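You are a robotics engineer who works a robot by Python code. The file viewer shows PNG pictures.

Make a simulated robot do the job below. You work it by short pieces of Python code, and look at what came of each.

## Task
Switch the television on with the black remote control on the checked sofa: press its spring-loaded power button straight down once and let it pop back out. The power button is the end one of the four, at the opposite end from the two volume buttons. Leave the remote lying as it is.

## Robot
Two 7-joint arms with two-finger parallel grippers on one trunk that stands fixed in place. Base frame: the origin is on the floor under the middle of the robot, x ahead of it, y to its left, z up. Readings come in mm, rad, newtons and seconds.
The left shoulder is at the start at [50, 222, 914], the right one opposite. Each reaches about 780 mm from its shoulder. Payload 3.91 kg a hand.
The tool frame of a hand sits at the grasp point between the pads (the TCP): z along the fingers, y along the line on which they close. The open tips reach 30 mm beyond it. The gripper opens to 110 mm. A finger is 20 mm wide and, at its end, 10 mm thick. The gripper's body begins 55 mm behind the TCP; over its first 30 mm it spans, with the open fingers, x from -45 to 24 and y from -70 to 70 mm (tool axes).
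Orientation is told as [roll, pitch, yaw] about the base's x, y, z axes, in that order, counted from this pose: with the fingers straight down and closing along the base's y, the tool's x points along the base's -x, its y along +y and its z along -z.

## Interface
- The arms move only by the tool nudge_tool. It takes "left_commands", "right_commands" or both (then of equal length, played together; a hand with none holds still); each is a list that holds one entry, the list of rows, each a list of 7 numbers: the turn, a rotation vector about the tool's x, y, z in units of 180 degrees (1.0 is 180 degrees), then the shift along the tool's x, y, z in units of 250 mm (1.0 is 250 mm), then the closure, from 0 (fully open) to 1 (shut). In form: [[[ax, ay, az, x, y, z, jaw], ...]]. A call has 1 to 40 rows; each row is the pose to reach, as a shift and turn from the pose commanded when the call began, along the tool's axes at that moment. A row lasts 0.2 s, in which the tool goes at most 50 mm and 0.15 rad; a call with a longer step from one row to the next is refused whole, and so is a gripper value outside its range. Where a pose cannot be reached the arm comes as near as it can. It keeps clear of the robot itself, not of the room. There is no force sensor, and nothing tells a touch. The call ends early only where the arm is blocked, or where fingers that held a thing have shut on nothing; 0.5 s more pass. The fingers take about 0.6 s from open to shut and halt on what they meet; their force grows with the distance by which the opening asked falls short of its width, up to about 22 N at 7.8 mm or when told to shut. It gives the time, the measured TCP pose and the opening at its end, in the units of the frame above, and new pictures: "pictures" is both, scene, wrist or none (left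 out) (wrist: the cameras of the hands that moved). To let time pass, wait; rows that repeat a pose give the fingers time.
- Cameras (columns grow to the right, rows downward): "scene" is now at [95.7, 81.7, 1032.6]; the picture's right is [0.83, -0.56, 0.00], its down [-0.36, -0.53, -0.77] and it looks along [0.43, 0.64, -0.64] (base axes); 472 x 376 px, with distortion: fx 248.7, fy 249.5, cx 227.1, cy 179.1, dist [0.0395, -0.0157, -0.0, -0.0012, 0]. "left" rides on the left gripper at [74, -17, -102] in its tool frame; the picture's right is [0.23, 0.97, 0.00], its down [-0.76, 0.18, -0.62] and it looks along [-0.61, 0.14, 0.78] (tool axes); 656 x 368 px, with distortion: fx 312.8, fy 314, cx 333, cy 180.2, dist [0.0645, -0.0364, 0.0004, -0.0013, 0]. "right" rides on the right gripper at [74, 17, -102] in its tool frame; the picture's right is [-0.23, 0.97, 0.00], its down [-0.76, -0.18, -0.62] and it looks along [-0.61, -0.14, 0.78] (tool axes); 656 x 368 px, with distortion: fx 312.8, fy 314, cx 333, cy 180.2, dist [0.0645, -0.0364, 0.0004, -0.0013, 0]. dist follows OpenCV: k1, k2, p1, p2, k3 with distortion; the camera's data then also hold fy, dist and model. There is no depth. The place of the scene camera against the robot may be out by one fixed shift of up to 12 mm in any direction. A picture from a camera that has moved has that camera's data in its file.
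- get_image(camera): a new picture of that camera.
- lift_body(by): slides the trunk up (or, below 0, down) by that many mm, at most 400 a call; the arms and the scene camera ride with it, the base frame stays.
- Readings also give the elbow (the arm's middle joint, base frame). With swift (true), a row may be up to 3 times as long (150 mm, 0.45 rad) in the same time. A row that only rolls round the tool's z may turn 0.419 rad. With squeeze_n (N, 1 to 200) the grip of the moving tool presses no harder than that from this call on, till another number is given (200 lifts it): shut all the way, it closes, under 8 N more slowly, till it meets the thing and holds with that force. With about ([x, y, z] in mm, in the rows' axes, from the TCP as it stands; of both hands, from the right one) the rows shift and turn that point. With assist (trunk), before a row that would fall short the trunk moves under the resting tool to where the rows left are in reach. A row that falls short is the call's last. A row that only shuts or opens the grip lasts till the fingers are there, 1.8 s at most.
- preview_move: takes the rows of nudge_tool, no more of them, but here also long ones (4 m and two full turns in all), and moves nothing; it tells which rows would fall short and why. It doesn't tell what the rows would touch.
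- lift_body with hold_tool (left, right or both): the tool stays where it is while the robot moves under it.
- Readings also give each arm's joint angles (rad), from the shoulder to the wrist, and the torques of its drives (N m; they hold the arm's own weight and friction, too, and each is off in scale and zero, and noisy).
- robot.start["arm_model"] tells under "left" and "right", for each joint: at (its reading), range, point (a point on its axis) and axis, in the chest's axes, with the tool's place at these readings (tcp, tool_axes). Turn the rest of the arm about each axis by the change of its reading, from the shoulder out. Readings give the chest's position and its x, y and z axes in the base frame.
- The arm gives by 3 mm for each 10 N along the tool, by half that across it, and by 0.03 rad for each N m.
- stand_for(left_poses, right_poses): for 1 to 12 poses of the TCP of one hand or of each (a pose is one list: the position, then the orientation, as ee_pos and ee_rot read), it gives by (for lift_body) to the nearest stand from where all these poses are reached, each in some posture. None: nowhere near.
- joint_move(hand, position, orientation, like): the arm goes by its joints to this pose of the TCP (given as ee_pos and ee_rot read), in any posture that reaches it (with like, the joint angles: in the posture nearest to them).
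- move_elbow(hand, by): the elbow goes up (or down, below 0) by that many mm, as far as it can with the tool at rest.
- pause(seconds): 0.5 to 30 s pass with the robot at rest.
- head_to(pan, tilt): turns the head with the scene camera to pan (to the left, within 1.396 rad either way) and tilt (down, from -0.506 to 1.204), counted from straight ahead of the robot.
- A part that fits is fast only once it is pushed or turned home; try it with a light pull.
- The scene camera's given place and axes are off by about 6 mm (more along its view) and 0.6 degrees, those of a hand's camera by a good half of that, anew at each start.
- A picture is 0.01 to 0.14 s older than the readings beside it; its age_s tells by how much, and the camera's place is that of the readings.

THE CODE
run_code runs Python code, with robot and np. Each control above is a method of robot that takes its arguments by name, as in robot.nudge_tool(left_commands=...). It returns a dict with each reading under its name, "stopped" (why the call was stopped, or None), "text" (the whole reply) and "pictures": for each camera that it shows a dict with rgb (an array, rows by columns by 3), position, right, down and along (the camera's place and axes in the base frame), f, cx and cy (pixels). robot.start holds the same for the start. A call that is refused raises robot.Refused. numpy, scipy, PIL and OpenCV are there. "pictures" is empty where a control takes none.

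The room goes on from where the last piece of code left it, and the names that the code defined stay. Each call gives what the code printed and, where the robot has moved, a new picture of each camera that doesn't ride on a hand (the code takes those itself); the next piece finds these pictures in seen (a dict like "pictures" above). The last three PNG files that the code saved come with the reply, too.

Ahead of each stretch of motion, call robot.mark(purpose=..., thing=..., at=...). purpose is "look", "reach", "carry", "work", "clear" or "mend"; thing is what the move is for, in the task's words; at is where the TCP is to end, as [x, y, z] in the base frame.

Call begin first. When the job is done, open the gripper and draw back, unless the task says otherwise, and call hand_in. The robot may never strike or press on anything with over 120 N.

Request:
begin()

```text
The code runs in /workdir/runs/start0.
time_s: 0.0
left_ee_pos: [327.0, 456.6, 687.1]
left_ee_rot: [0.0, 0.0, 0.001]
left_finger_gap: 109.9
left_joint angles: [0.241, 1.745, -0.496, 1.936, 1.644, -1.278, 0.29]
left_joint torques: [5.13, 11.39, 5.04, -0.34, -0.03, 0.02, -0.02]
left_elbow: [55.7, 516.0, 959.6]
right_ee_pos: [398.8, 61.9, 688.5]
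right_ee_rot: [0.001, 0.0, -0.001]
right_finger_gap: 110.0
right_joint angles: [1.286, 0.045, -1.363, 1.524, 1.274, -1.744, 1.422]
right_joint torques: [11.74, -2.3, 6.49, 1.54, -0.08, 0.11, -0.13]
right_elbow: [335.1, -217.1, 832.1]
trunk travel left (down, up): [-156.0, 327.0]
chest position: [-0.2, -0.0, 913.4]
chest axes: [[1.0, 0.0, 0.0], [0.0, 1.0, 0.0], [0.0, 0.0, 1.0]]
head pan, tilt: [0.972, 0.695]
at 0 s; pictures: scene
```

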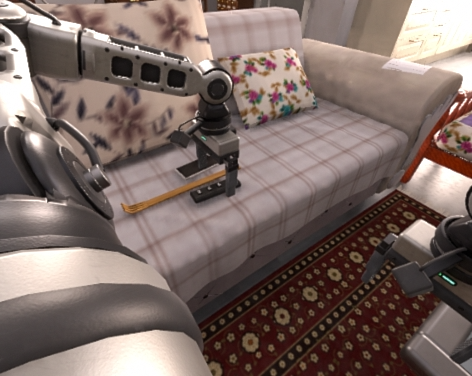

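```python
from PIL import Image
import cv2
print(robot.start.keys())
print(robot.start['arm_model'])
P={}
for c in ['scene','left','right']:
    r=robot.get_image(camera=c)
    p=r['pictures'][c]; P[c]=p
    print(c,{k:v for k,v in p.items() if k!='rgb'})
    im=Image.fromarray(p['rgb']); im=im.resize((im.width*2,im.height*2),Image.LANCZOS); im.save(c+'.png')
```

```text
dict_keys(['stopped', 'text', 'time_s', 'left_ee_pos', 'left_ee_rot', 'left_finger_gap', 'left_joint angles', 'left_joint torques', 'left_elbow', 'right_ee_pos', 'right_ee_rot', 'right_finger_gap', 'right_joint angles', 'right_joint torques', 'right_elbow', 'trunk travel left (down, up)', 'chest position', 'chest axes', 'head pan, tilt', 'pictures', 'arm_model'])
{'left': {'at': [0.24155, 1.74498, -0.49585, 1.93487, 1.6441, -1.27828, 0.2892], 'range': [[-1.15192, 2.96706], [-0.40143, 2.56563], [-2.56563, 2.56563], [0.03491, 2.51327], [-2.86234, 2.86234], [-2.00713, 2.00713], [-3.00197, 3.00197]], 'point': [[50.0, 157.8, 0.0], [50.0, 222.2, 0.0], [46.3, 310.2, 15.0], [57.0, 517.0, 45.2], [147.7, 510.8, 20.0], [327.3, 457.2, -36.5], [327.3, 457.2, -91.5]], 'axis': [[0.0, -1.0, 0.0], [0.971, 0.0, 0.2392], [0.0415, -0.9849, -0.1683], [-0.2547, 0.1525, -0.9549], [-0.9176, 0.2736, 0.2884], [-0.2858, -0.9583, -0.0001], [0.0, -0.0001, 1.0]], 'slides': [False, False, False, False, False, False, False], 'tcp': [327.3, 457.2, -226.5], 'tool_axes': [[-1.0, 0.0007, 0.0], [0.0007, 1.0, 0.0001], [0.0, 0.0001, -1.0]]}, 'right': {'at': [1.28648, 0.04555, -1.36397, 1.52367, 1.27374, -1.74289, 1.42192], 'range': [[-1.15192, 2.96706], [-0.40143, 2.56563], [-2.56563, 2.56563], [0.03491, 2.51327], [-2.86234, 2.86234], [-2.00713, 2.00713], [-3.00197, 3.00197]], 'point': [[50.0, -157.8, 0.0], [50.0, -222.2, 0.0], [135.6, -226.3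, -25.0], [337.4, -216.2, -79.7], [369.8, -128.3, -69.7], [398.3, 62.6, -36.2], [398.3, 62.6, -91.2]], 'axis': [[0.0, -1.0, 0.0], [-0.2805, 0.0, -0.9599], [0.9589, -0.0455, -0.2802], [0.2656, -0.2052, 0.942], [0.1455, 0.9744, 0.1712], [0.989, -0.1476, -0.0002], [-0.0002, 0.0001, -1.0]], 'slides': [False, False, False, False, False, False, False], 'tcp': [398.3, 62.6, -226.2], 'tool_axes': [[-1.0, -0.0006, 0.0002], [-0.0006, 1.0, 0.0001], [-0.0002, 0.0001, -1.0]]}}
scene {'position': array([  95.7,   81.7, 1032.6]), 'right': array([ 0.8264, -0.5631,  0.    ]), 'down': array([-0.3602, -0.5286, -0.7687]), 'along': array([ 0.4329,  0.6352, -0.6396]), 'f': 248.7, 'cx': 227.1, 'cy': 179.1, 'fy': 249.5, 'dist': array([ 0.0395, -0.0157, -0.    , -0.0012,  0.    ]), 'model': 'radial', 'age_s': 0.101}
left {'position': array([251.8, 440.1, 790.6]), 'right': array([-2.277e-01,  9.737e-01,  2.000e-04]), 'down': array([0.7619, 0.178 , 0.6227]), 'along': array([ 0.6064,  0.142 , -0.7824]), 'f': 312.8, 'cx': 333.0, 'cy': 180.2, 'fy': 314.0, 'dist': array([ 0.0645, -0.0364,  0.0004, -0.0013,  0.    ]), 'model': 'radial', 'age_s': 0.094}
right {'position': array([324.1,  80.2, 789.6]), 'right': array([ 0.2263,  0.9741, -0.    ]), 'down': array([ 0.7614, -0.1768,  0.6237]), 'along': array([ 0.6076, -0.1412, -0.7816]), 'f': 312.8, 'cx': 333.0, 'cy': 180.2, 'fy': 314.0, 'dist': array([ 0.0645, -0.0364,  0.0004, -0.0013,  0.    ]), 'model': 'radial', 'age_s': 0.072}
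at 0 s; pictures: scene.png, left.png, right.png
```

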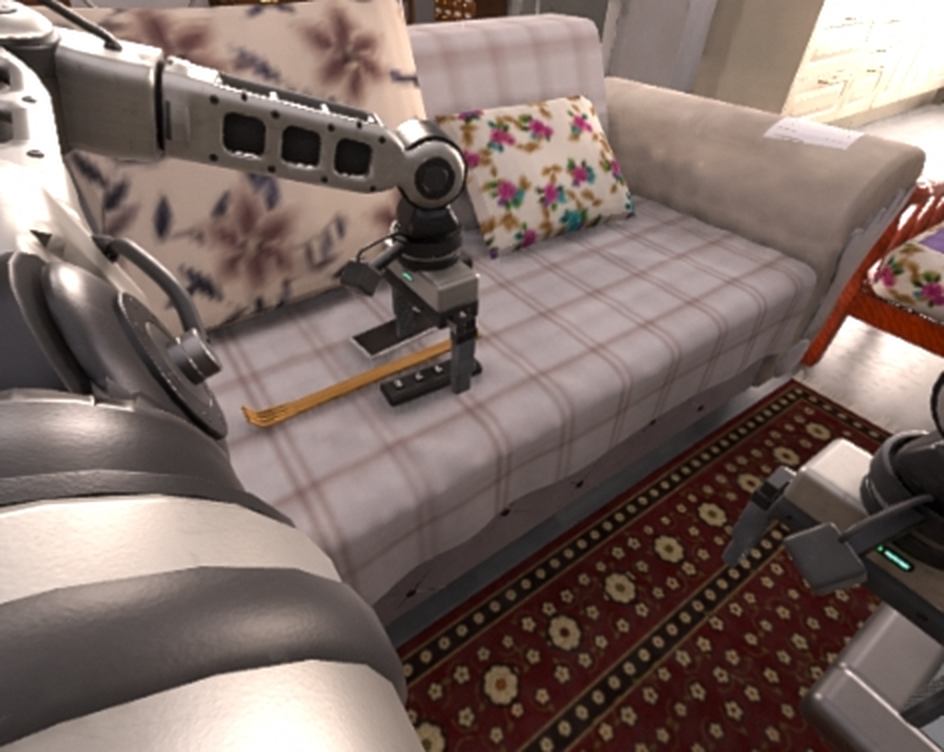

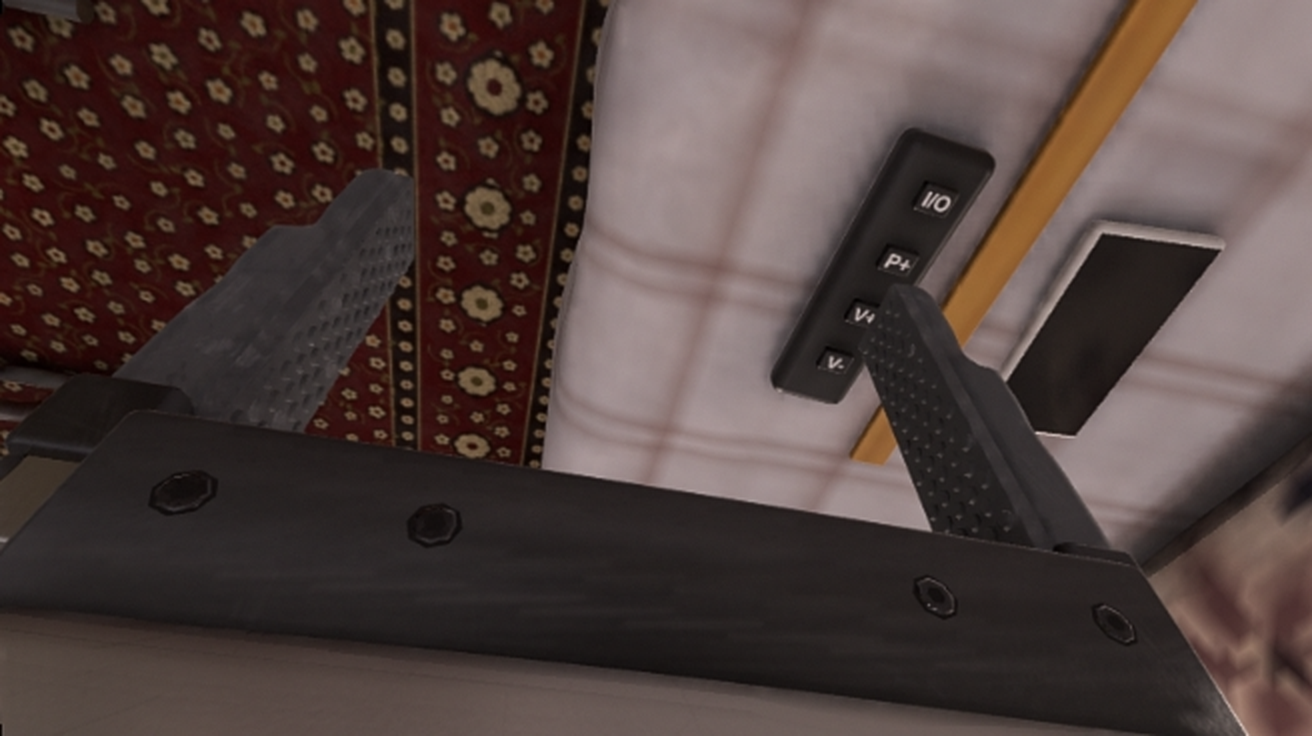

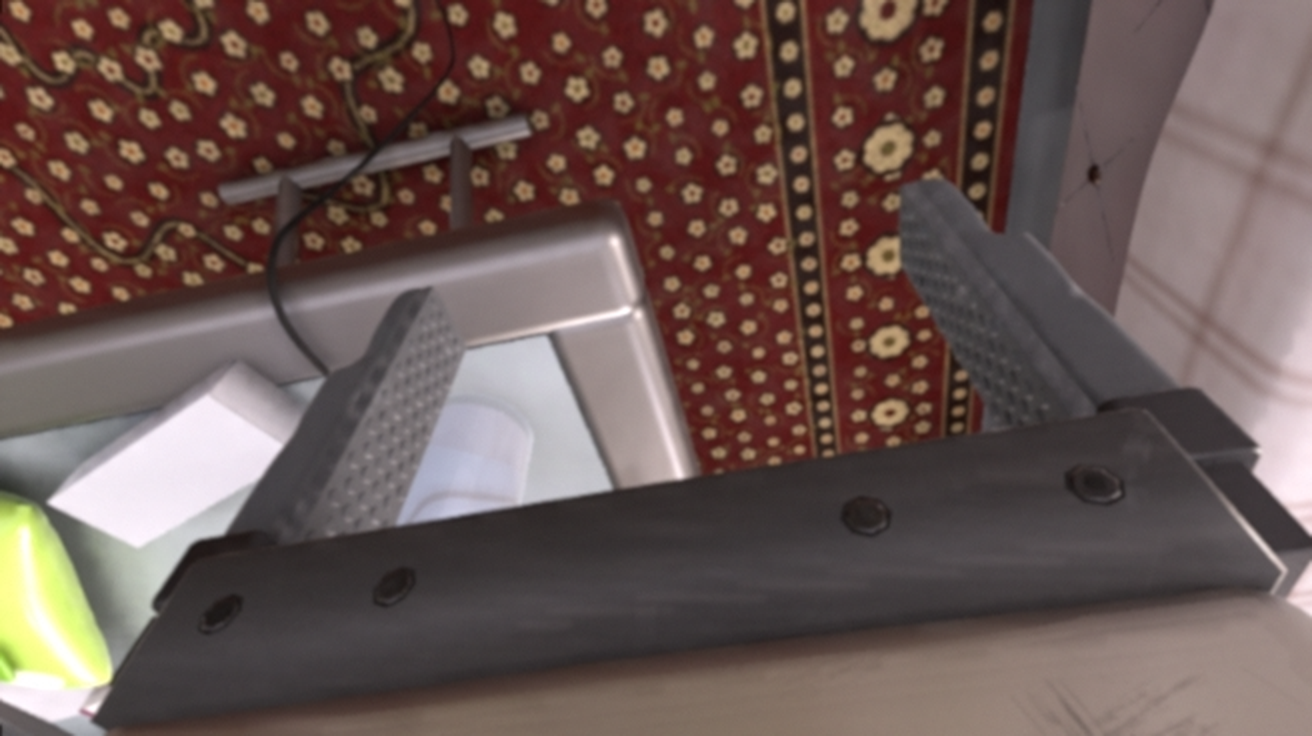

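```python
def crop(p,box,s,name,gamma=1.0):
    a=p['rgb'].astype(float)/255
    a=(a**gamma*255).astype(np.uint8)
    im=Image.fromarray(a).crop(box); im=im.resize((im.width*s,im.height*s),Image.BICUBIC); im.save(name)
crop(P['scene'],(170,155,250,215),12,'a.png',0.7)
crop(P['left'],(370,50,530,210),6,'b.png',0.7)
```

```text
at 0 s; pictures: a.png, b.png
```

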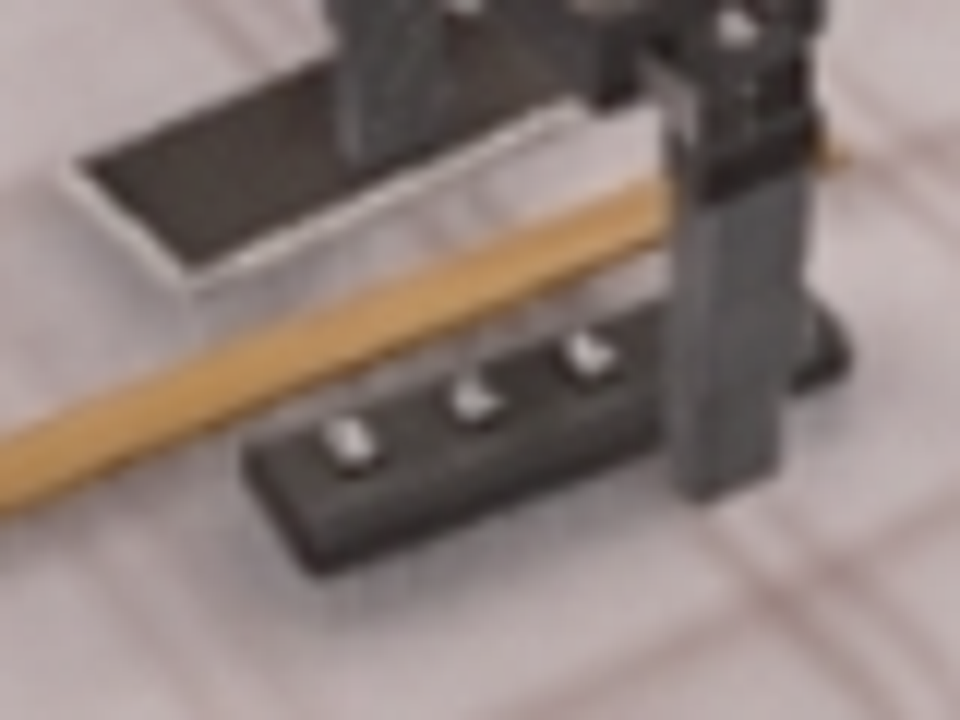

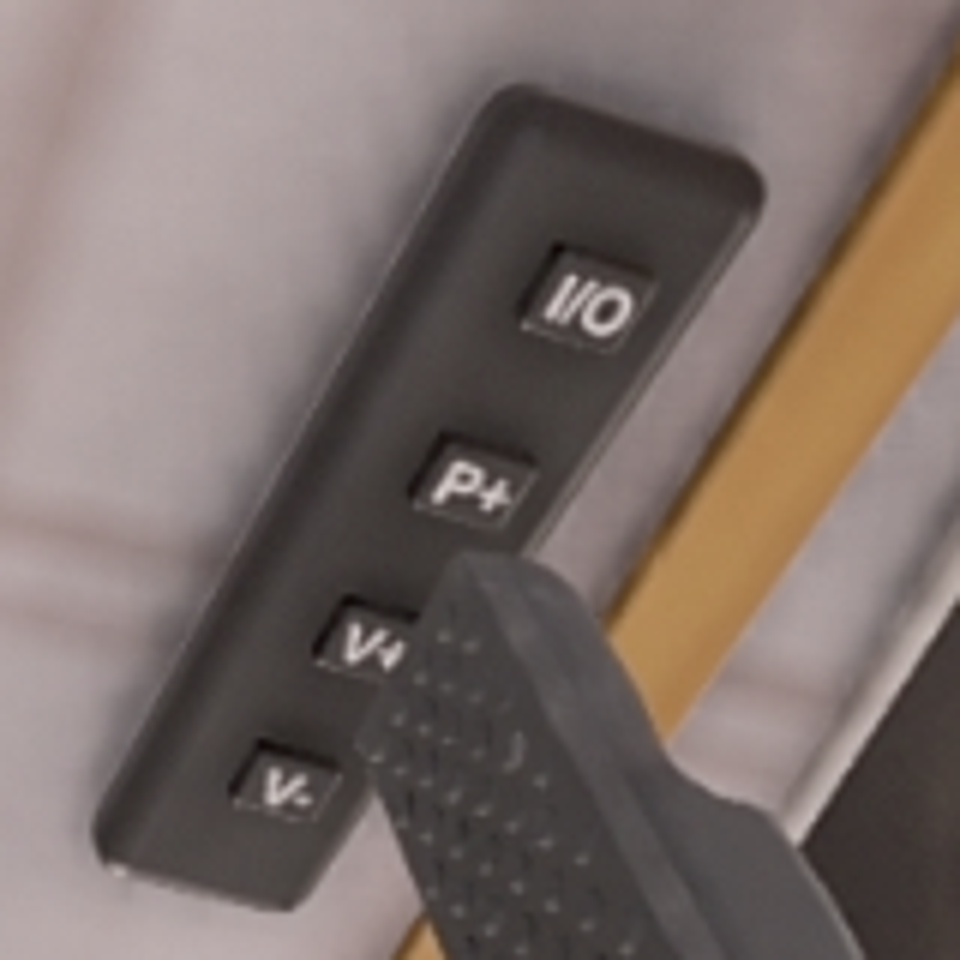

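```python
def K(p): return np.array([[p['f'],0,p['cx']],[0,p['fy'],p['cy']],[0,0,1.]])
def ray(p,uv):
    n=cv2.undistortPoints(np.array([[uv]],float),K(p),np.array(p['dist']))[0,0]
    d=p['right']*n[0]+p['down']*n[1]+p['along']; return np.array(p['position']),d/np.linalg.norm(d)
def proj(p,X):
    R=np.array([p['right'],p['down'],p['along']]); x=R@(np.array(X,float)-p['position'])
    return cv2.projectPoints(x.reshape(1,3),np.zeros(3),np.zeros(3),K(p),np.array(p['dist']))[0].ravel()
def tri(*rs):
    A=sum(np.eye(3)-np.outer(d,d) for o,d in rs); b=sum((np.eye(3)-np.outer(d,d))@o for o,d in rs)
    X=np.linalg.solve(A,b); return X,[round(float(np.linalg.norm(np.cross(X-o,d))),1) for o,d in rs]
def atz(r,z): o,d=r; return o+d*(z-o[2])/d[2]
sa=lambda u,v:(170+u/12-.5,155+v/12-.5)
lb=lambda u,v:(370+u/6-.5,50+v/6-.5)
for n,a,b in [('IO',sa(350,441),lb(590,305)),('P+',sa(473,399),lb(473,485)),('V+',sa(591,353),lb(374,648)),('ph',sa(192,282),(1099/2-.5,226/2-.5)),('ph2',sa(68,168),(1226/2-.5,244/2-.5))]:
    print(n,tri(ray(P['scene'],a),ray(P['left'],b)))
for z in (470,490,510):
    print(z,[atz(ray(P['left'],lb(*q)),z).round(1) for q in [(590,305),(473,485),(374,648),(287,790)]])
```

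```text
IO (array([338.16449604, 584.31497877, 527.25142001]), [2.8, 2.8])
P+ (array([370.19867894, 580.31506694, 528.03512031]), [1.7, 1.7])
V+ (array([403.12763611, 577.87740727, 528.57097042]), [0.6, 0.6])
ph (array([333.29443681, 660.9824957 , 527.67652786]), [2.6, 2.6])
ph2 (array([331.17185369, 733.90885665, 518.99315612]), [3.3, 3.3])
470 [array([360.3, 615. , 470. ]), array([398.6, 611.3, 470. ]), array([437.8, 608.8, 470. ]), array([476.7, 606.1, 470. ])]
490 [array([353.6, 604.1, 490. ]), array([389.4, 600.6, 490. ]), array([426.2, 598.3, 490. ]), array([462.7, 595.8, 490. ])]
510 [array([346.8, 593.2, 510. ]), array([380.2, 590. , 510. ]), array([414.6, 587.8, 510. ]), array([448.7, 585.4, 510. ])]
at 0 s; pictures: none, as the robot has not moved
```

```python
from scipy.spatial.transform import Rotation as Ro
R0=np.diag([-1.,1,-1])
def Rt(rpy): return Ro.from_euler('xyz',rpy).as_matrix()@R0
cur=np.array(robot.start['left_ee_pos'],float); Rc=Rt(robot.start['left_ee_rot'])
def rows_for(pts,jaws):
    return [[0,0,0,*((Rc.T@(np.array(p)-cur))/250).tolist(),float(j)] for p,j in zip(pts,jaws)]
def ease(n):
    t=np.arange(1,n+1)/n; return t*t*(3-2*t)
hover=np.array([340,584,625.])
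s=ease(7)
pts=[cur+(hover-cur)*k for k in s]
rows=rows_for(pts,np.clip(np.arange(1,8)/5,0,1))
print(robot.preview_move(left_commands=[rows+rows_for([[340,584,540]],[1])])['text'])
```

```text
every row is in reach
at 0 s; pictures: scene
```

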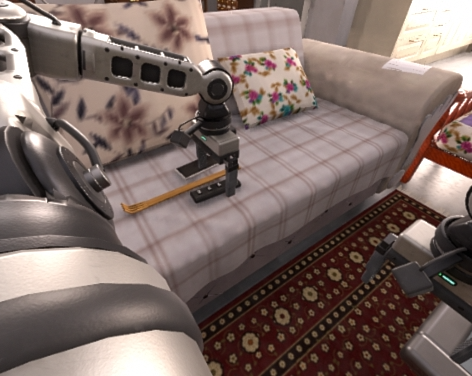

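```python
robot.mark(purpose='reach',thing='power button of the remote control',at=hover.tolist())
r=robot.nudge_tool(left_commands=[rows],pictures='both')
print(r['text'])
cur=hover.copy()
P1=r['pictures']
P1['left']=robot.get_image(camera='left')['pictures']['left']
crop(P1['left'],(0,0,656,368),2,'left.png',0.8)
```

```text
time_s: 1.9
left_ee_pos: [339.4, 583.3, 626.8]
left_ee_rot: [-0.003, 0.0, 0.0]
left_finger_gap: 0.1
left_joint angles: [0.229, 1.539, -0.522, 1.393, 1.595, -1.278, -0.171]
left_joint torques: [5.17, 14.45, 5.25, 0.39, -0.07, 0.09, 0.06]
left_elbow: [71.4, 520.0, 901.5]
right_ee_pos: [398.8, 61.8, 688.5]
right_ee_rot: [0.001, 0.0, -0.001]
right_finger_gap: 110.0
right_joint angles: [1.286, 0.045, -1.363, 1.524, 1.274, -1.742, 1.422]
right_joint torques: [12.23, -3.06, 6.53, 1.55, -0.04, 0.09, -0.11]
right_elbow: [335.1, -217.1, 832.1]
left joints allow a turn about the tool's z of: [2.793, -3.142]
trunk travel left (down, up): [-156.0, 327.0]
chest position: [-0.2, -0.0, 913.4]
chest axes: [[1.0, 0.0, 0.0], [0.0, 1.0, 0.0], [0.0, 0.0, 1.0]]
head pan, tilt: [0.972, 0.695]
at 2 s; pictures: scene, left.png
```

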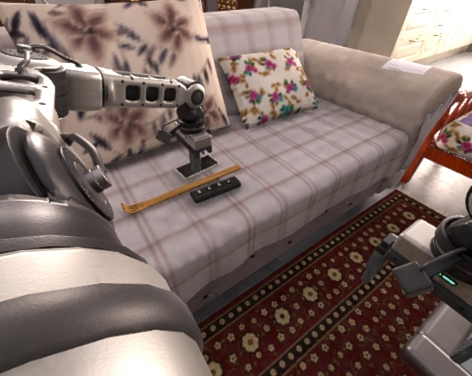

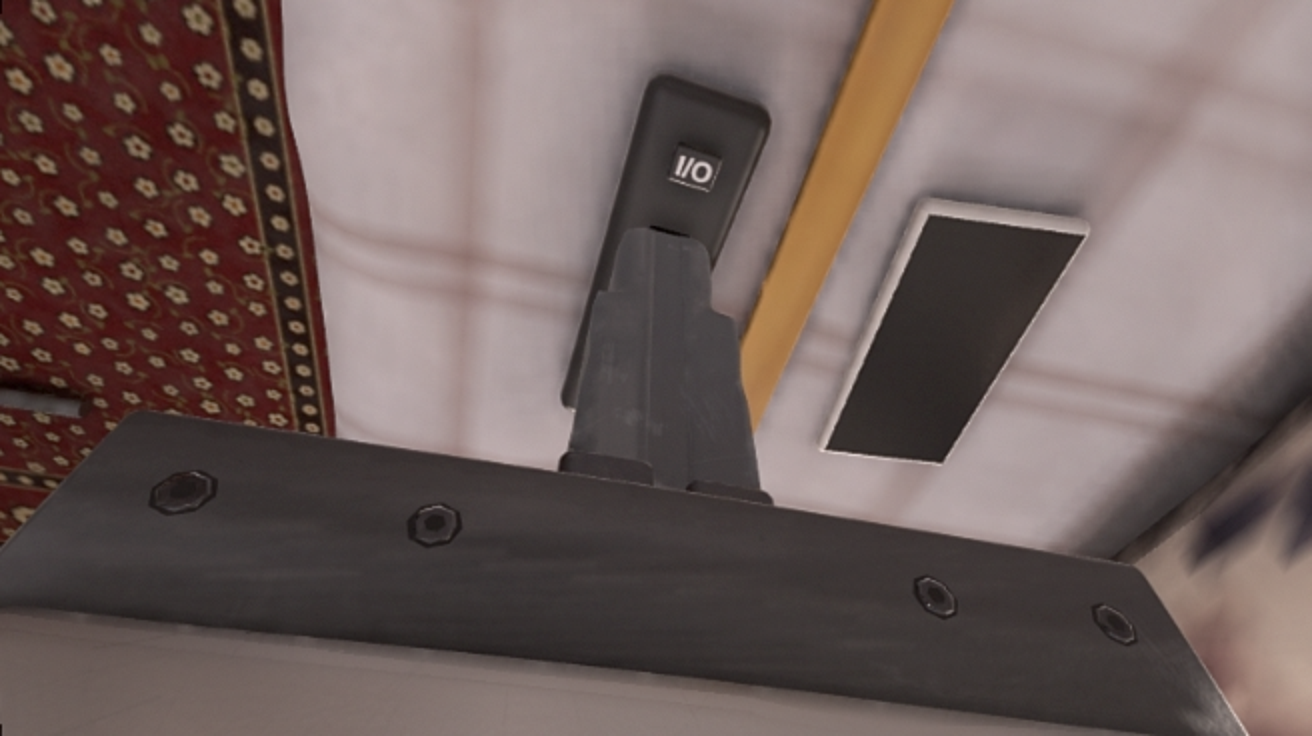

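```python
crop(P1['left'],(290,25,400,145),8,'b.png',0.6)
crop(P1['scene'],(170,155,250,215),12,'a.png',0.7)
crop(P['left'],(445,80,490,120),20,'c.png',0.6)
print({k:v for k,v in P1['left'].items() if k!='rgb'})
```

```text
{'position': array([266.1, 567.8, 728.1]), 'right': array([-0.2261,  0.9741, -0.0027]), 'down': array([0.7613, 0.1785, 0.6233]), 'along': array([ 0.6076,  0.1389, -0.782 ]), 'f': 312.8, 'cx': 333.0, 'cy': 180.2, 'fy': 314.0, 'dist': array([ 0.0645, -0.0364,  0.0004, -0.0013,  0.    ]), 'model': 'radial', 'age_s': 0.098}
at 2 s; pictures: b.png, a.png, c.png
```

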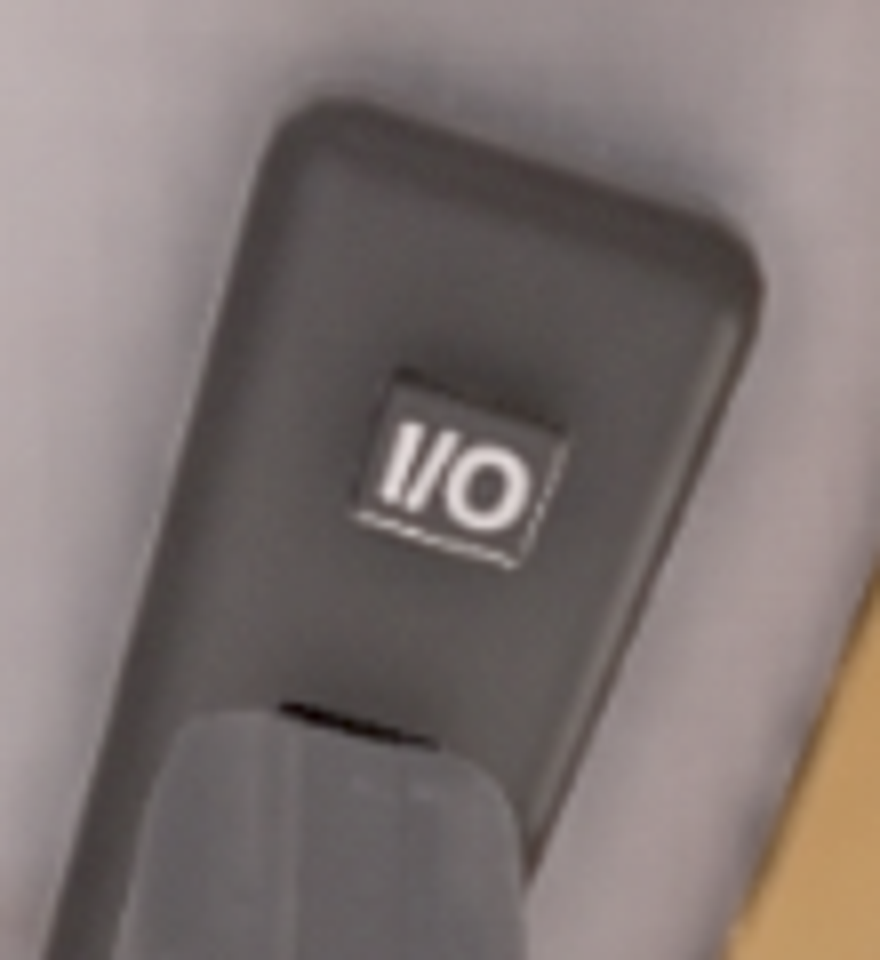

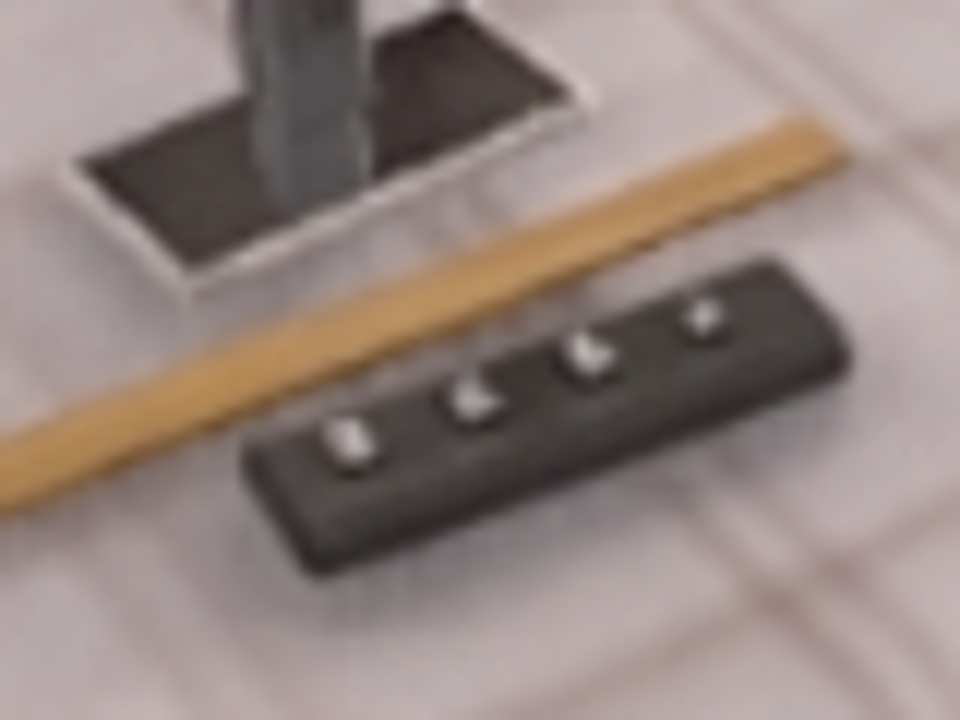

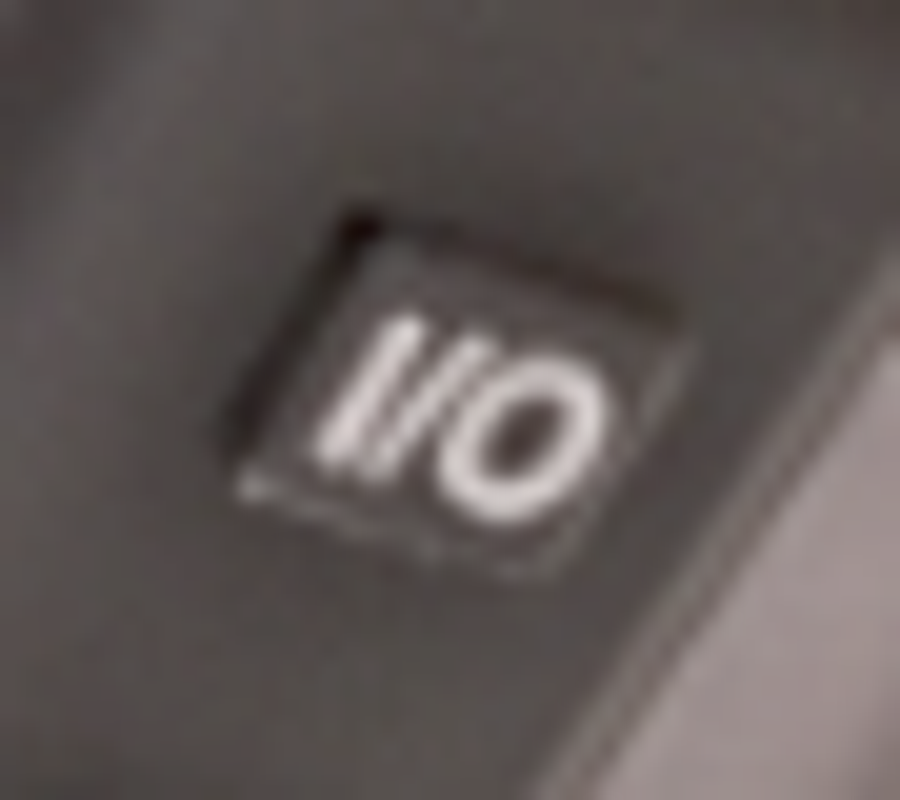

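```python
c0=lambda u,v:(445+u/20-.5,80+v/20-.5)
b1=lambda u,v:(290+u/8-.5,25+v/8-.5)
for n,a,b in [('O',c0(522,437),b1(489,488)),('Itop',c0(405,325),b1(411,428)),('Ibot',c0(335,455),b1(388,495)),('cBL',c0(245,488),b1(357,516)),('cBR',c0(545,578),b1(517,566)),('cTR',c0(697,345),b1(567,440)),('cTL',c0(385,250),b1(398,388)),
   ('ph1',(1103/2-.5,234/2-.5),(931/2-.5,213/2-.5)),('ph2',(1222/2-.5,250/2-.5),(1086/2-.5,236/2-.5)),('ph3',(1074/2-.5,435/2-.5),(942/2-.5,462/2-.5))]:
    X,e=tri(ray(P['left'],a),ray(P1['left'],b)); print(n,X.round(1),e)
T=np.array(r['left_ee_pos']);Rm=Rt(r['left_ee_rot'])
for q in [(10,0,30),(0,0,30),(-10,0,30),(10,10,30),(10,-10,30),(5,0,30)]:
    uv=proj(P1['left'],T+Rm@np.array(q)); us=proj(P1['scene'],T+Rm@np.array(q))
    print(q,((uv+.5-[290,25])*8).round(), ((us+.5-[170,155])*12).round())
print(Rm.T@(P1['left']['position']-T))
print(Rt(robot.start['left_ee_rot']).T@(P['left']['position']-robot.start['left_ee_pos']))
T0=np.array(robot.start['left_ee_pos'])
for q in [(10,55,30),(-10,55,30),(10,-55,30),(-10,-55,30)]:
    print(q,(proj(P['left'],T0+Rt(robot.start['left_ee_rot'])@np.array(q))+.5)*2)
```

```text
O [350.3 600.2 503.3] [0.8, 0.8]
Itop [346.3 591.8 503.5] [0.9, 0.9]
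Ibot [352.5 591.1 504.7] [0.7, 0.7]
cBL [356.  589.  502.2] [0.8, 0.8]
cBR [356.5 604.5 504. ] [0.9, 0.9]
cTR [344.3 605.9 503.3] [0.9, 0.9]
cTL [343.7 590.  501.7] [0.9, 0.9]
ph1 [352.2 697.7 488.3] [0.5, 0.5]
ph2 [346.4 762.7 490.2] [1.0, 1.0]
ph3 [484.7 773.  489.6] [0.6, 0.6]
(10, 0, 30) [366. 702.] [309. 234.]
(0, 0, 30) [328. 853.] [347. 219.]
(-10, 0, 30) [292. 992.] [384. 204.]
(10, 10, 30) [535. 739.] [289. 212.]
(10, -10, 30) [194. 665.] [330. 256.]
(5, 0, 30) [347. 780.] [328. 226.]
[  73.3         -15.80382979 -101.25304422]
[  75.2164624   -16.42479176 -103.5       ]
(10, 55, 30) [890.81289746 276.15417494]
(-10, 55, 30) [856.81311203 340.43240358]
(10, -55, 30) [427.09377569 176.47153932]
(-10, -55, 30) [428.01022524 256.01904616]
at 2 s; pictures: none, as the robot has not moved
```

```python
from PIL import ImageDraw
im=Image.open('a.png'); d=ImageDraw.Draw(im)
for q in [(10,10,30),(10,-10,30),(-10,-10,30),(-10,10,30),(10,10,0),(10,-10,0),(-10,-10,0)]:
    u=(proj(P1['scene'],T+Rm@np.array(q))+.5-[170,155])*12; print(q,u.round()); d.ellipse([u[0]-4,u[1]-4,u[0]+4,u[1]+4],fill='red')
im.save('a2.png')
for off in [(35,30),(40,35)]:
    rs=ray(P['scene'],sa(350+off[0],441+off[1]))
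    print(tri(rs,ray(P['left'],c0(468,417))),tri(rs,ray(P1['left'],b1(457,478))))
print(tri(ray(P['left'],c0(468,417)),ray(P1['left'],b1(457,478))))
```

```text
(10, 10, 30) [289. 212.]
(10, -10, 30) [330. 256.]
(-10, -10, 30) [405. 226.]
(-10, 10, 30) [363. 183.]
(10, 10, 0) [277. 109.]
(10, -10, 0) [320. 152.]
(-10, -10, 0) [397. 122.]
(array([352.10626622, 601.26447015, 495.19315335]), [0.3, 0.3]) (array([351.58920359, 597.80952175, 498.91128397]), [0.9, 0.9])
(array([354.34319135, 604.06880859, 489.86439664]), [0.7, 0.7]) (array([352.89306401, 598.17627523, 496.00670305]), [0.7, 0.7])
(array([349.89245492, 597.03708956, 503.50021544]), [0.8, 0.8])
at 2 s; pictures: a2.png
```

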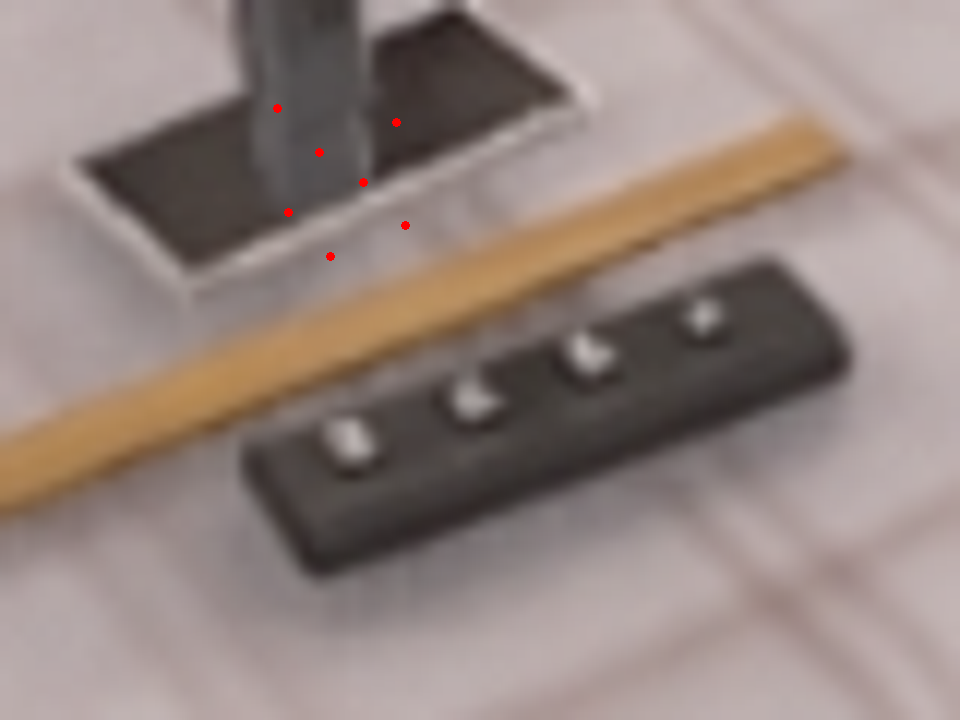

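```python
def go(tgt,n,jaw=1,pics='both'):
    global cur
    tgt=np.array(tgt,float)
    rr=robot.nudge_tool(left_commands=[rows_for([cur+(tgt-cur)*k for k in ease(n)],[jaw]*n if np.isscalar(jaw) else jaw)])
    cur=tgt.copy()
    print(rr['stopped'],'cmd',cur,'meas',rr['left_ee_pos'],rr['left_ee_rot'],rr['left_finger_gap'],rr['left_joint torques'],rr['left_joint angles'],rr['chest position'])
    rr['L']=robot.get_image(camera='left')['pictures']['left']
    return rr
robot.mark(purpose='reach',thing='power button of the remote control',at=[350.5,597.5,558])
r2=go([350.5,597.5,558],5)
crop(r2['L'],(280,25,410,165),7,'b.png',0.6)
crop(r2['L'],(0,0,656,368),2,'left.png',0.8)
```

```text
None cmd [350.5 597.5 558. ] meas [350.5, 598.1, 558.9] [-0.003, 0.0, 0.0] 0.1 [6.25, 14.06, 4.36, 1.29, -0.08, 0.08, 0.05] [0.302, 1.312, -0.539, 1.176, 1.426, -1.271, -0.267] [-0.2, -0.0, 913.4]
at 3 s; pictures: scene, b.png, left.png
```

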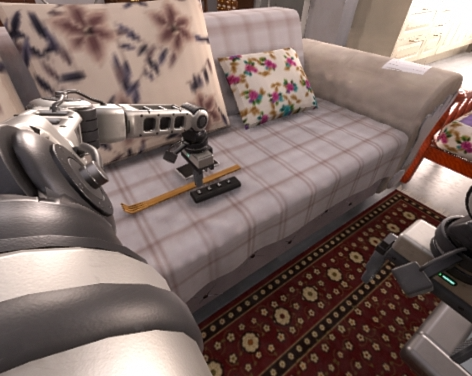

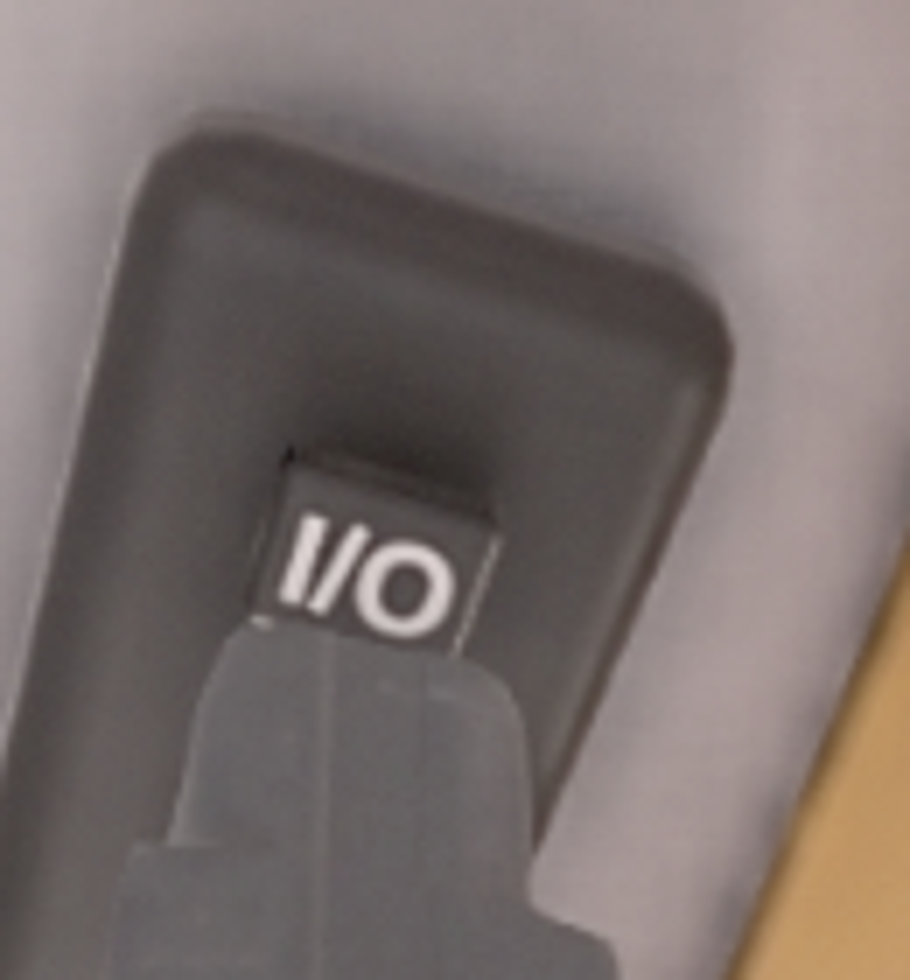

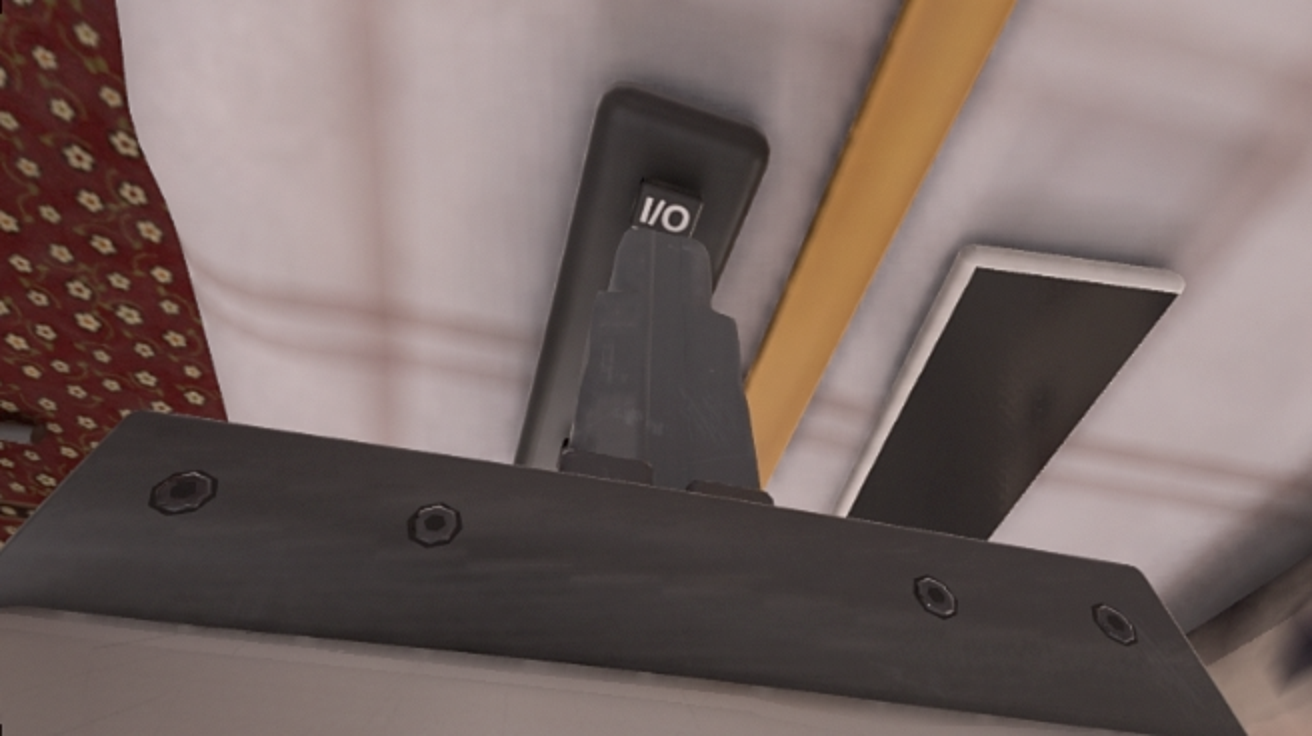

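```python
b2=lambda u,v:(280+u/7-.5,25+v/7-.5)
L2=r2['L']; print(L2['position'])
for n,a,b,c in [('O',c0(522,437),b1(489,488),b2(404,590)),('Itop',c0(405,325),b1(411,428),b2(315,524)),('cBL',c0(245,488),b1(357,516),b2(251,619)),('cTR',c0(697,345),b1(567,440),b2(498,535)),('cTL',c0(385,250),b1(398,388),b2(293,477))]:
    X,e=tri(ray(P['left'],a),ray(P1['left'],b),ray(L2,c)); print(n,X.round(1),e, tri(ray(P['left'],a),ray(L2,c))[0].round(1), tri(ray(P1['left'],b),ray(L2,c))[0].round(1))
print(tri(ray(P1['left'],(1086/2-.5,236/2-.5)),ray(L2,(1178/2-.5,294/2-.5))),tri(ray(P1['left'],(931/2-.5,213/2-.5)),ray(L2,(976/2-.5,267/2-.5))))
crop(seen['scene'],(170,155,250,215),12,'a.png',0.7)
# Jacobian for a force estimate from the drive torques
am=robot.start['arm_model']['left']
def fk(q):
    pts=np.array(am['point'],float); ax=np.array(am['axis'],float); t=np.array(am['tcp'],float)
    for i in range(7):
        R=Ro.from_rotvec(ax[i]*(q[i]-am['at'][i])).as_matrix(); o=pts[i].copy()
        pts[i+1:]=(pts[i+1:]-o)@R.T+o; ax[i+1:]=ax[i+1:]@R.T; t=R@(t-o)+o
    return t,np.array([np.cross(ax[i],t-pts[i]) for i in range(7)])/1000
print(fk(r2['left_joint angles']))
```

```text
[276.9 580.4 660.7]
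O [350.  599.8 504.1] [0.8, 0.8, 0.3] [349.3 599.3 504.9] [352.4 600.4 499.6]
Itop [346.3 591.7 503.9] [1.0, 0.8, 0.2] [345.8 591.5 504.1] [348.8 592.2 499.1]
cBL [355.8 588.7 502.9] [0.8, 0.8, 0.2] [355.1 588.4 503.4] [358.  589.1 499. ]
cTR [344.1 605.6 503.9] [0.9, 0.9, 0.2] [343.4 605.2 504.6] [347.8 607.  495.7]
cTL [343.5 589.6 502.7] [1.0, 0.8, 0.4] [342.9 589.2 503.3] [344.5 589.8 501.7]
(array([350.78356731, 771.69350259, 479.86182398]), [0.3, 0.3]) (array([356.5938339 , 703.28058116, 478.09976986]), [0.3, 0.3])
(array([ 351.56272498,  597.60584986, -355.0923086 ]), array([[ 3.55092309e-01,  0.00000000e+00,  3.01562725e-01],
       [-1.11654822e-01,  4.28725550e-01,  3.58428342e-01],
       [ 2.51518725e-01,  4.66709356e-02,  2.62963941e-01],
       [ 1.46348621e-01, -3.12830409e-01,  3.50317911e-02],
       [ 4.78535149e-02, -1.75152402e-01,  7.32326180e-04],
       [ 1.83291493e-01,  5.00496537e-02, -4.40102907e-05],
       [ 1.34999958e-05,  2.72717110e-09,  1.02343630e-08]]))
at 3 s; pictures: a.png
```

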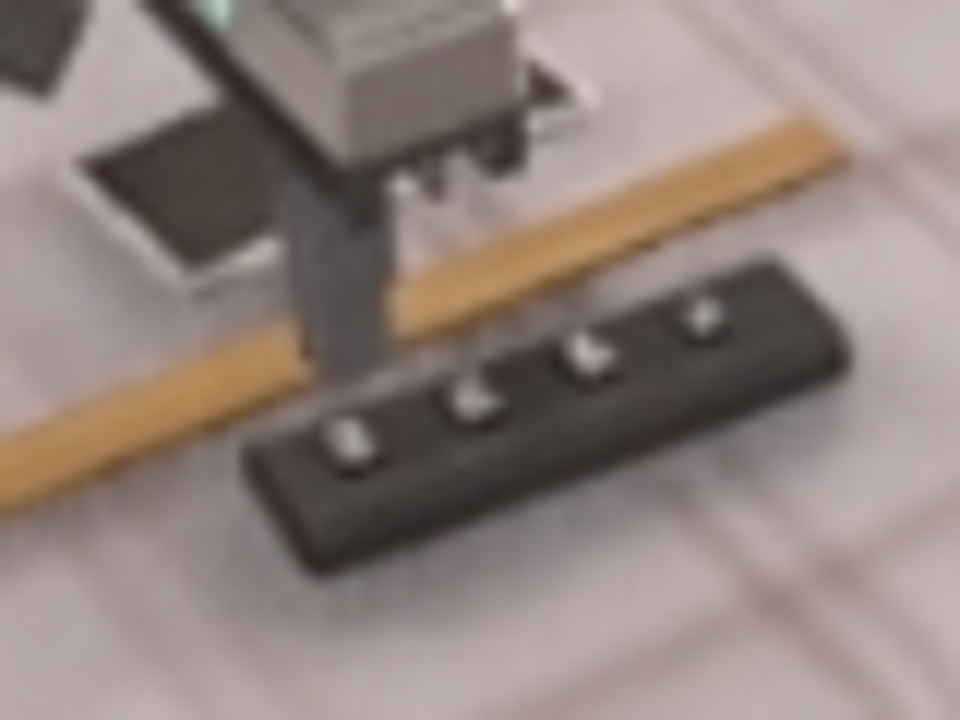

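```python
def force(rr,ref):
    J=fk(rr['left_joint angles'])[1]; dt=np.array(rr['left_joint torques'])-np.array(ref['left_joint torques'])
    return -np.linalg.lstsq(J,dt,rcond=None)[0].round(1)
robot.mark(purpose='work',thing='power button of the remote control',at=[350.5,597.5,526])
r3=go([350.5,597.5,526],7)
print(force(r3,r2))
crop(r3['L'],(270,25,410,165),7,'b.png',0.6)
crop(r3['L'],(0,0,656,368),2,'left.png',0.8)
crop(robot.get_image(camera='scene')['pictures']['scene'],(170,155,250,215),12,'a.png',0.7)
```

```text
None cmd [350.5 597.5 526. ] meas [350.7, 598.3, 527.5] [-0.001, 0.002, 0.002] 0.1 [6.38, 11.01, 3.97, 1.06, 0.01, 0.44, -0.05] [0.314, 1.236, -0.559, 1.096, 1.379, -1.232, -0.298] [-0.4, -0.2, 913.4]
[-4.9 -0.8  7.1]
at 5 s; pictures: scene, b.png, left.png, a.png
```

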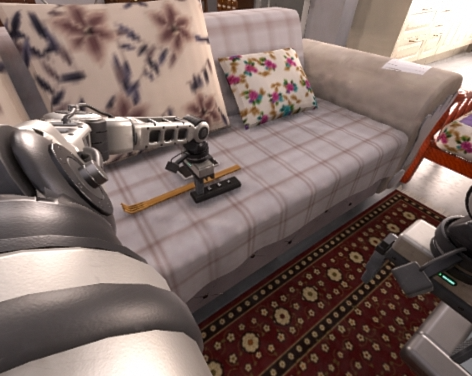

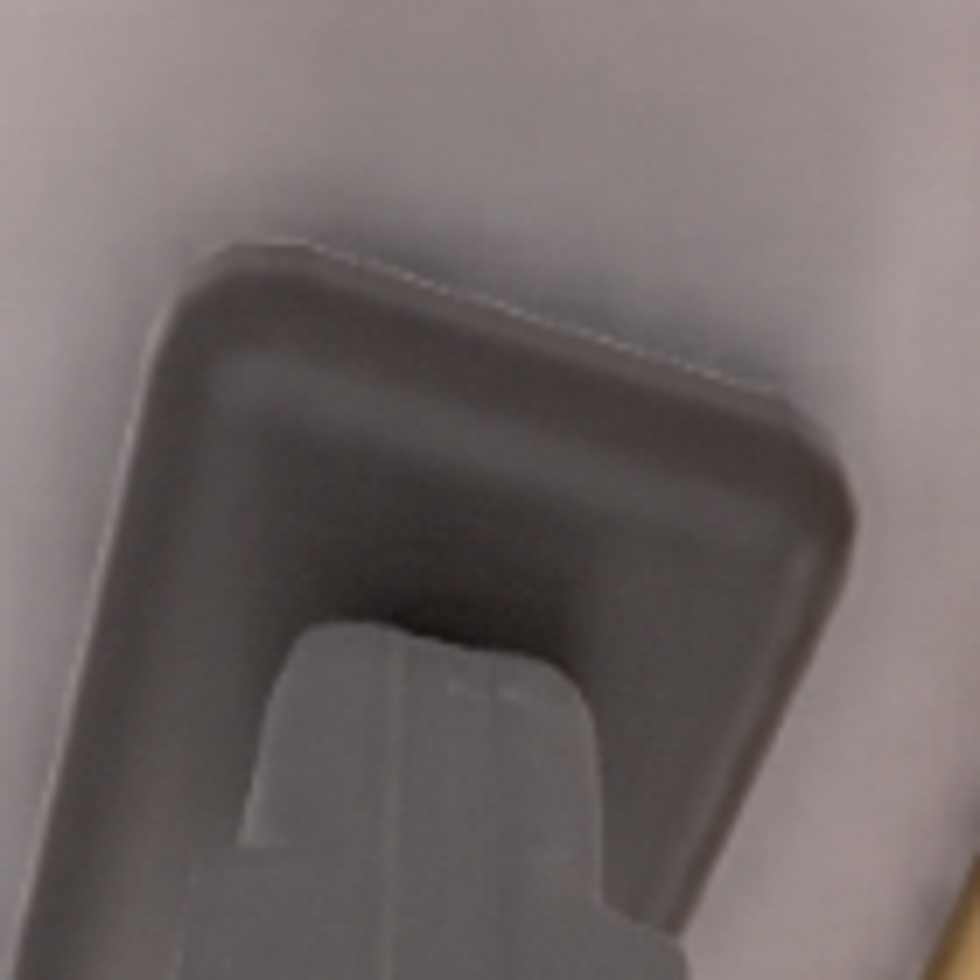

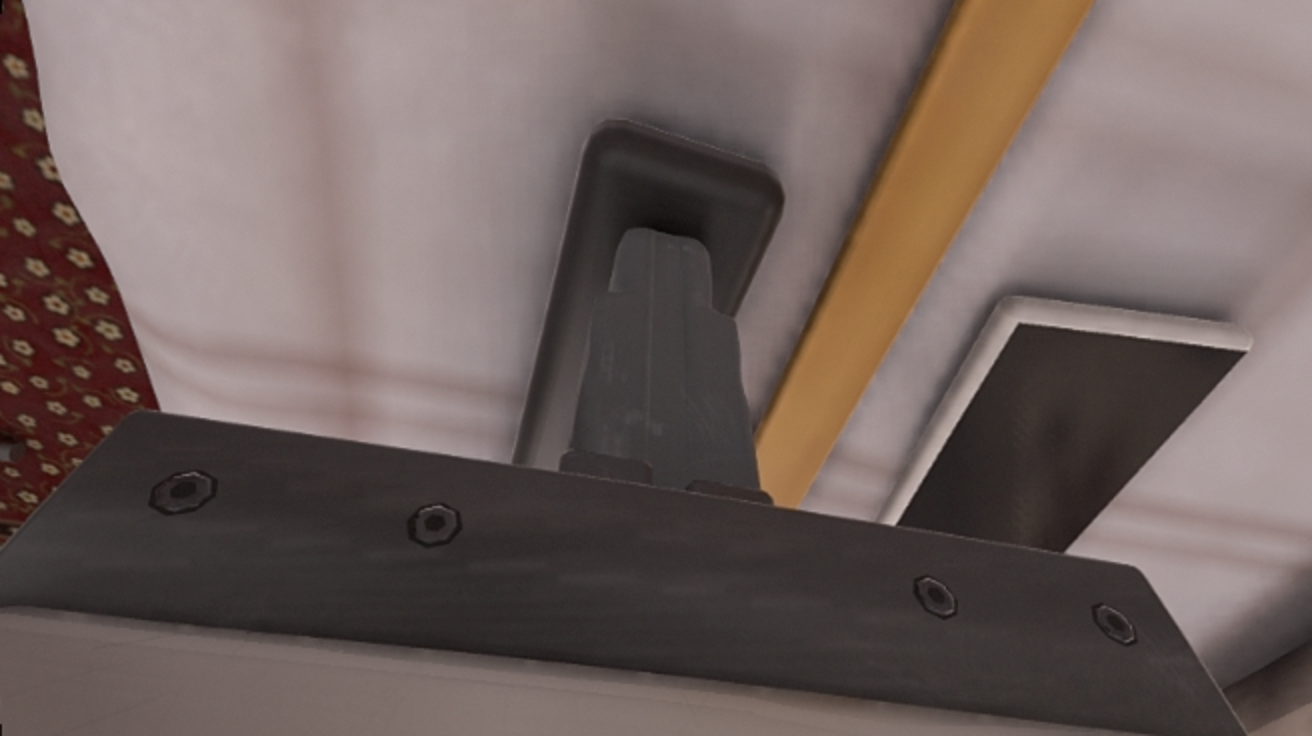

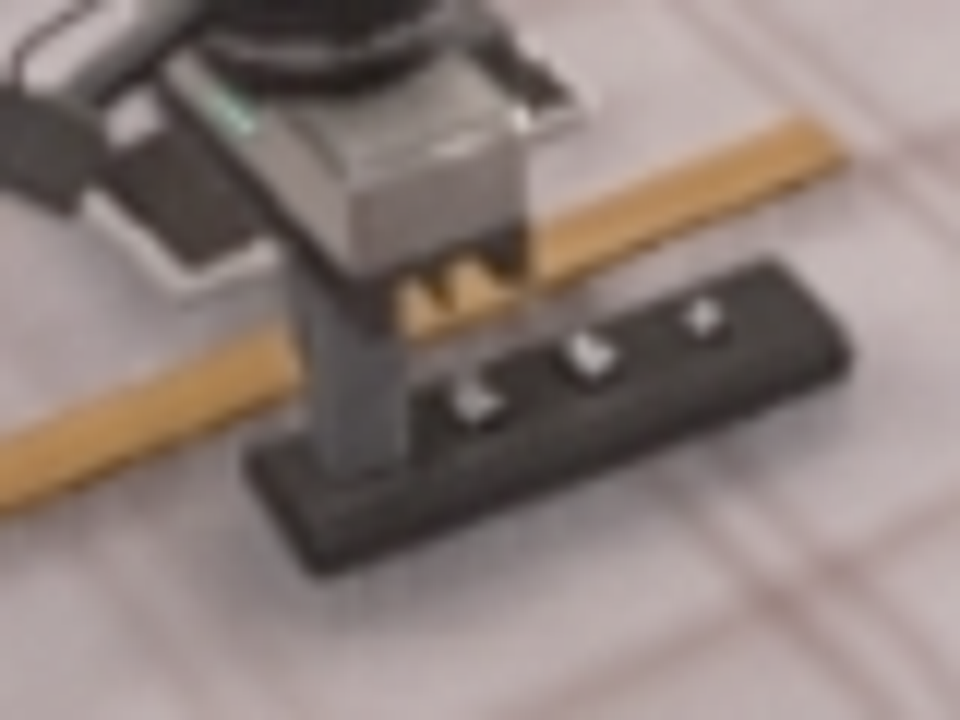

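```python
robot.mark(purpose='work',thing='power button of the remote control',at=[350.5,597.5,523])
r4=go([350.5,597.5,523],2)
print(force(r4,r2), r3['L']['position'], r4['L']['position'])
crop(r4['L'],(270,25,410,165),7,'b.png',0.6)
crop(r4['L'],(0,0,656,368),2,'left.png',0.8)
crop(robot.get_image(camera='scene')['pictures']['scene'],(170,155,250,215),12,'a.png',0.7)
```

```text
None cmd [350.5 597.5 523. ] meas [350.7, 598.3, 527.5] [-0.003, 0.0, 0.002] 0.1 [5.41, 10.48, 3.39, 0.29, -0.26, 0.65, -0.05] [0.314, 1.234, -0.557, 1.093, 1.381, -1.232, -0.302] [-0.6, -1.0, 914.3]
[-5.6 -2.9 11. ] [278.4 580.3 629.8] [278.3 580.5 629.7]
at 6 s; pictures: scene, b.png, left.png, a.png
```

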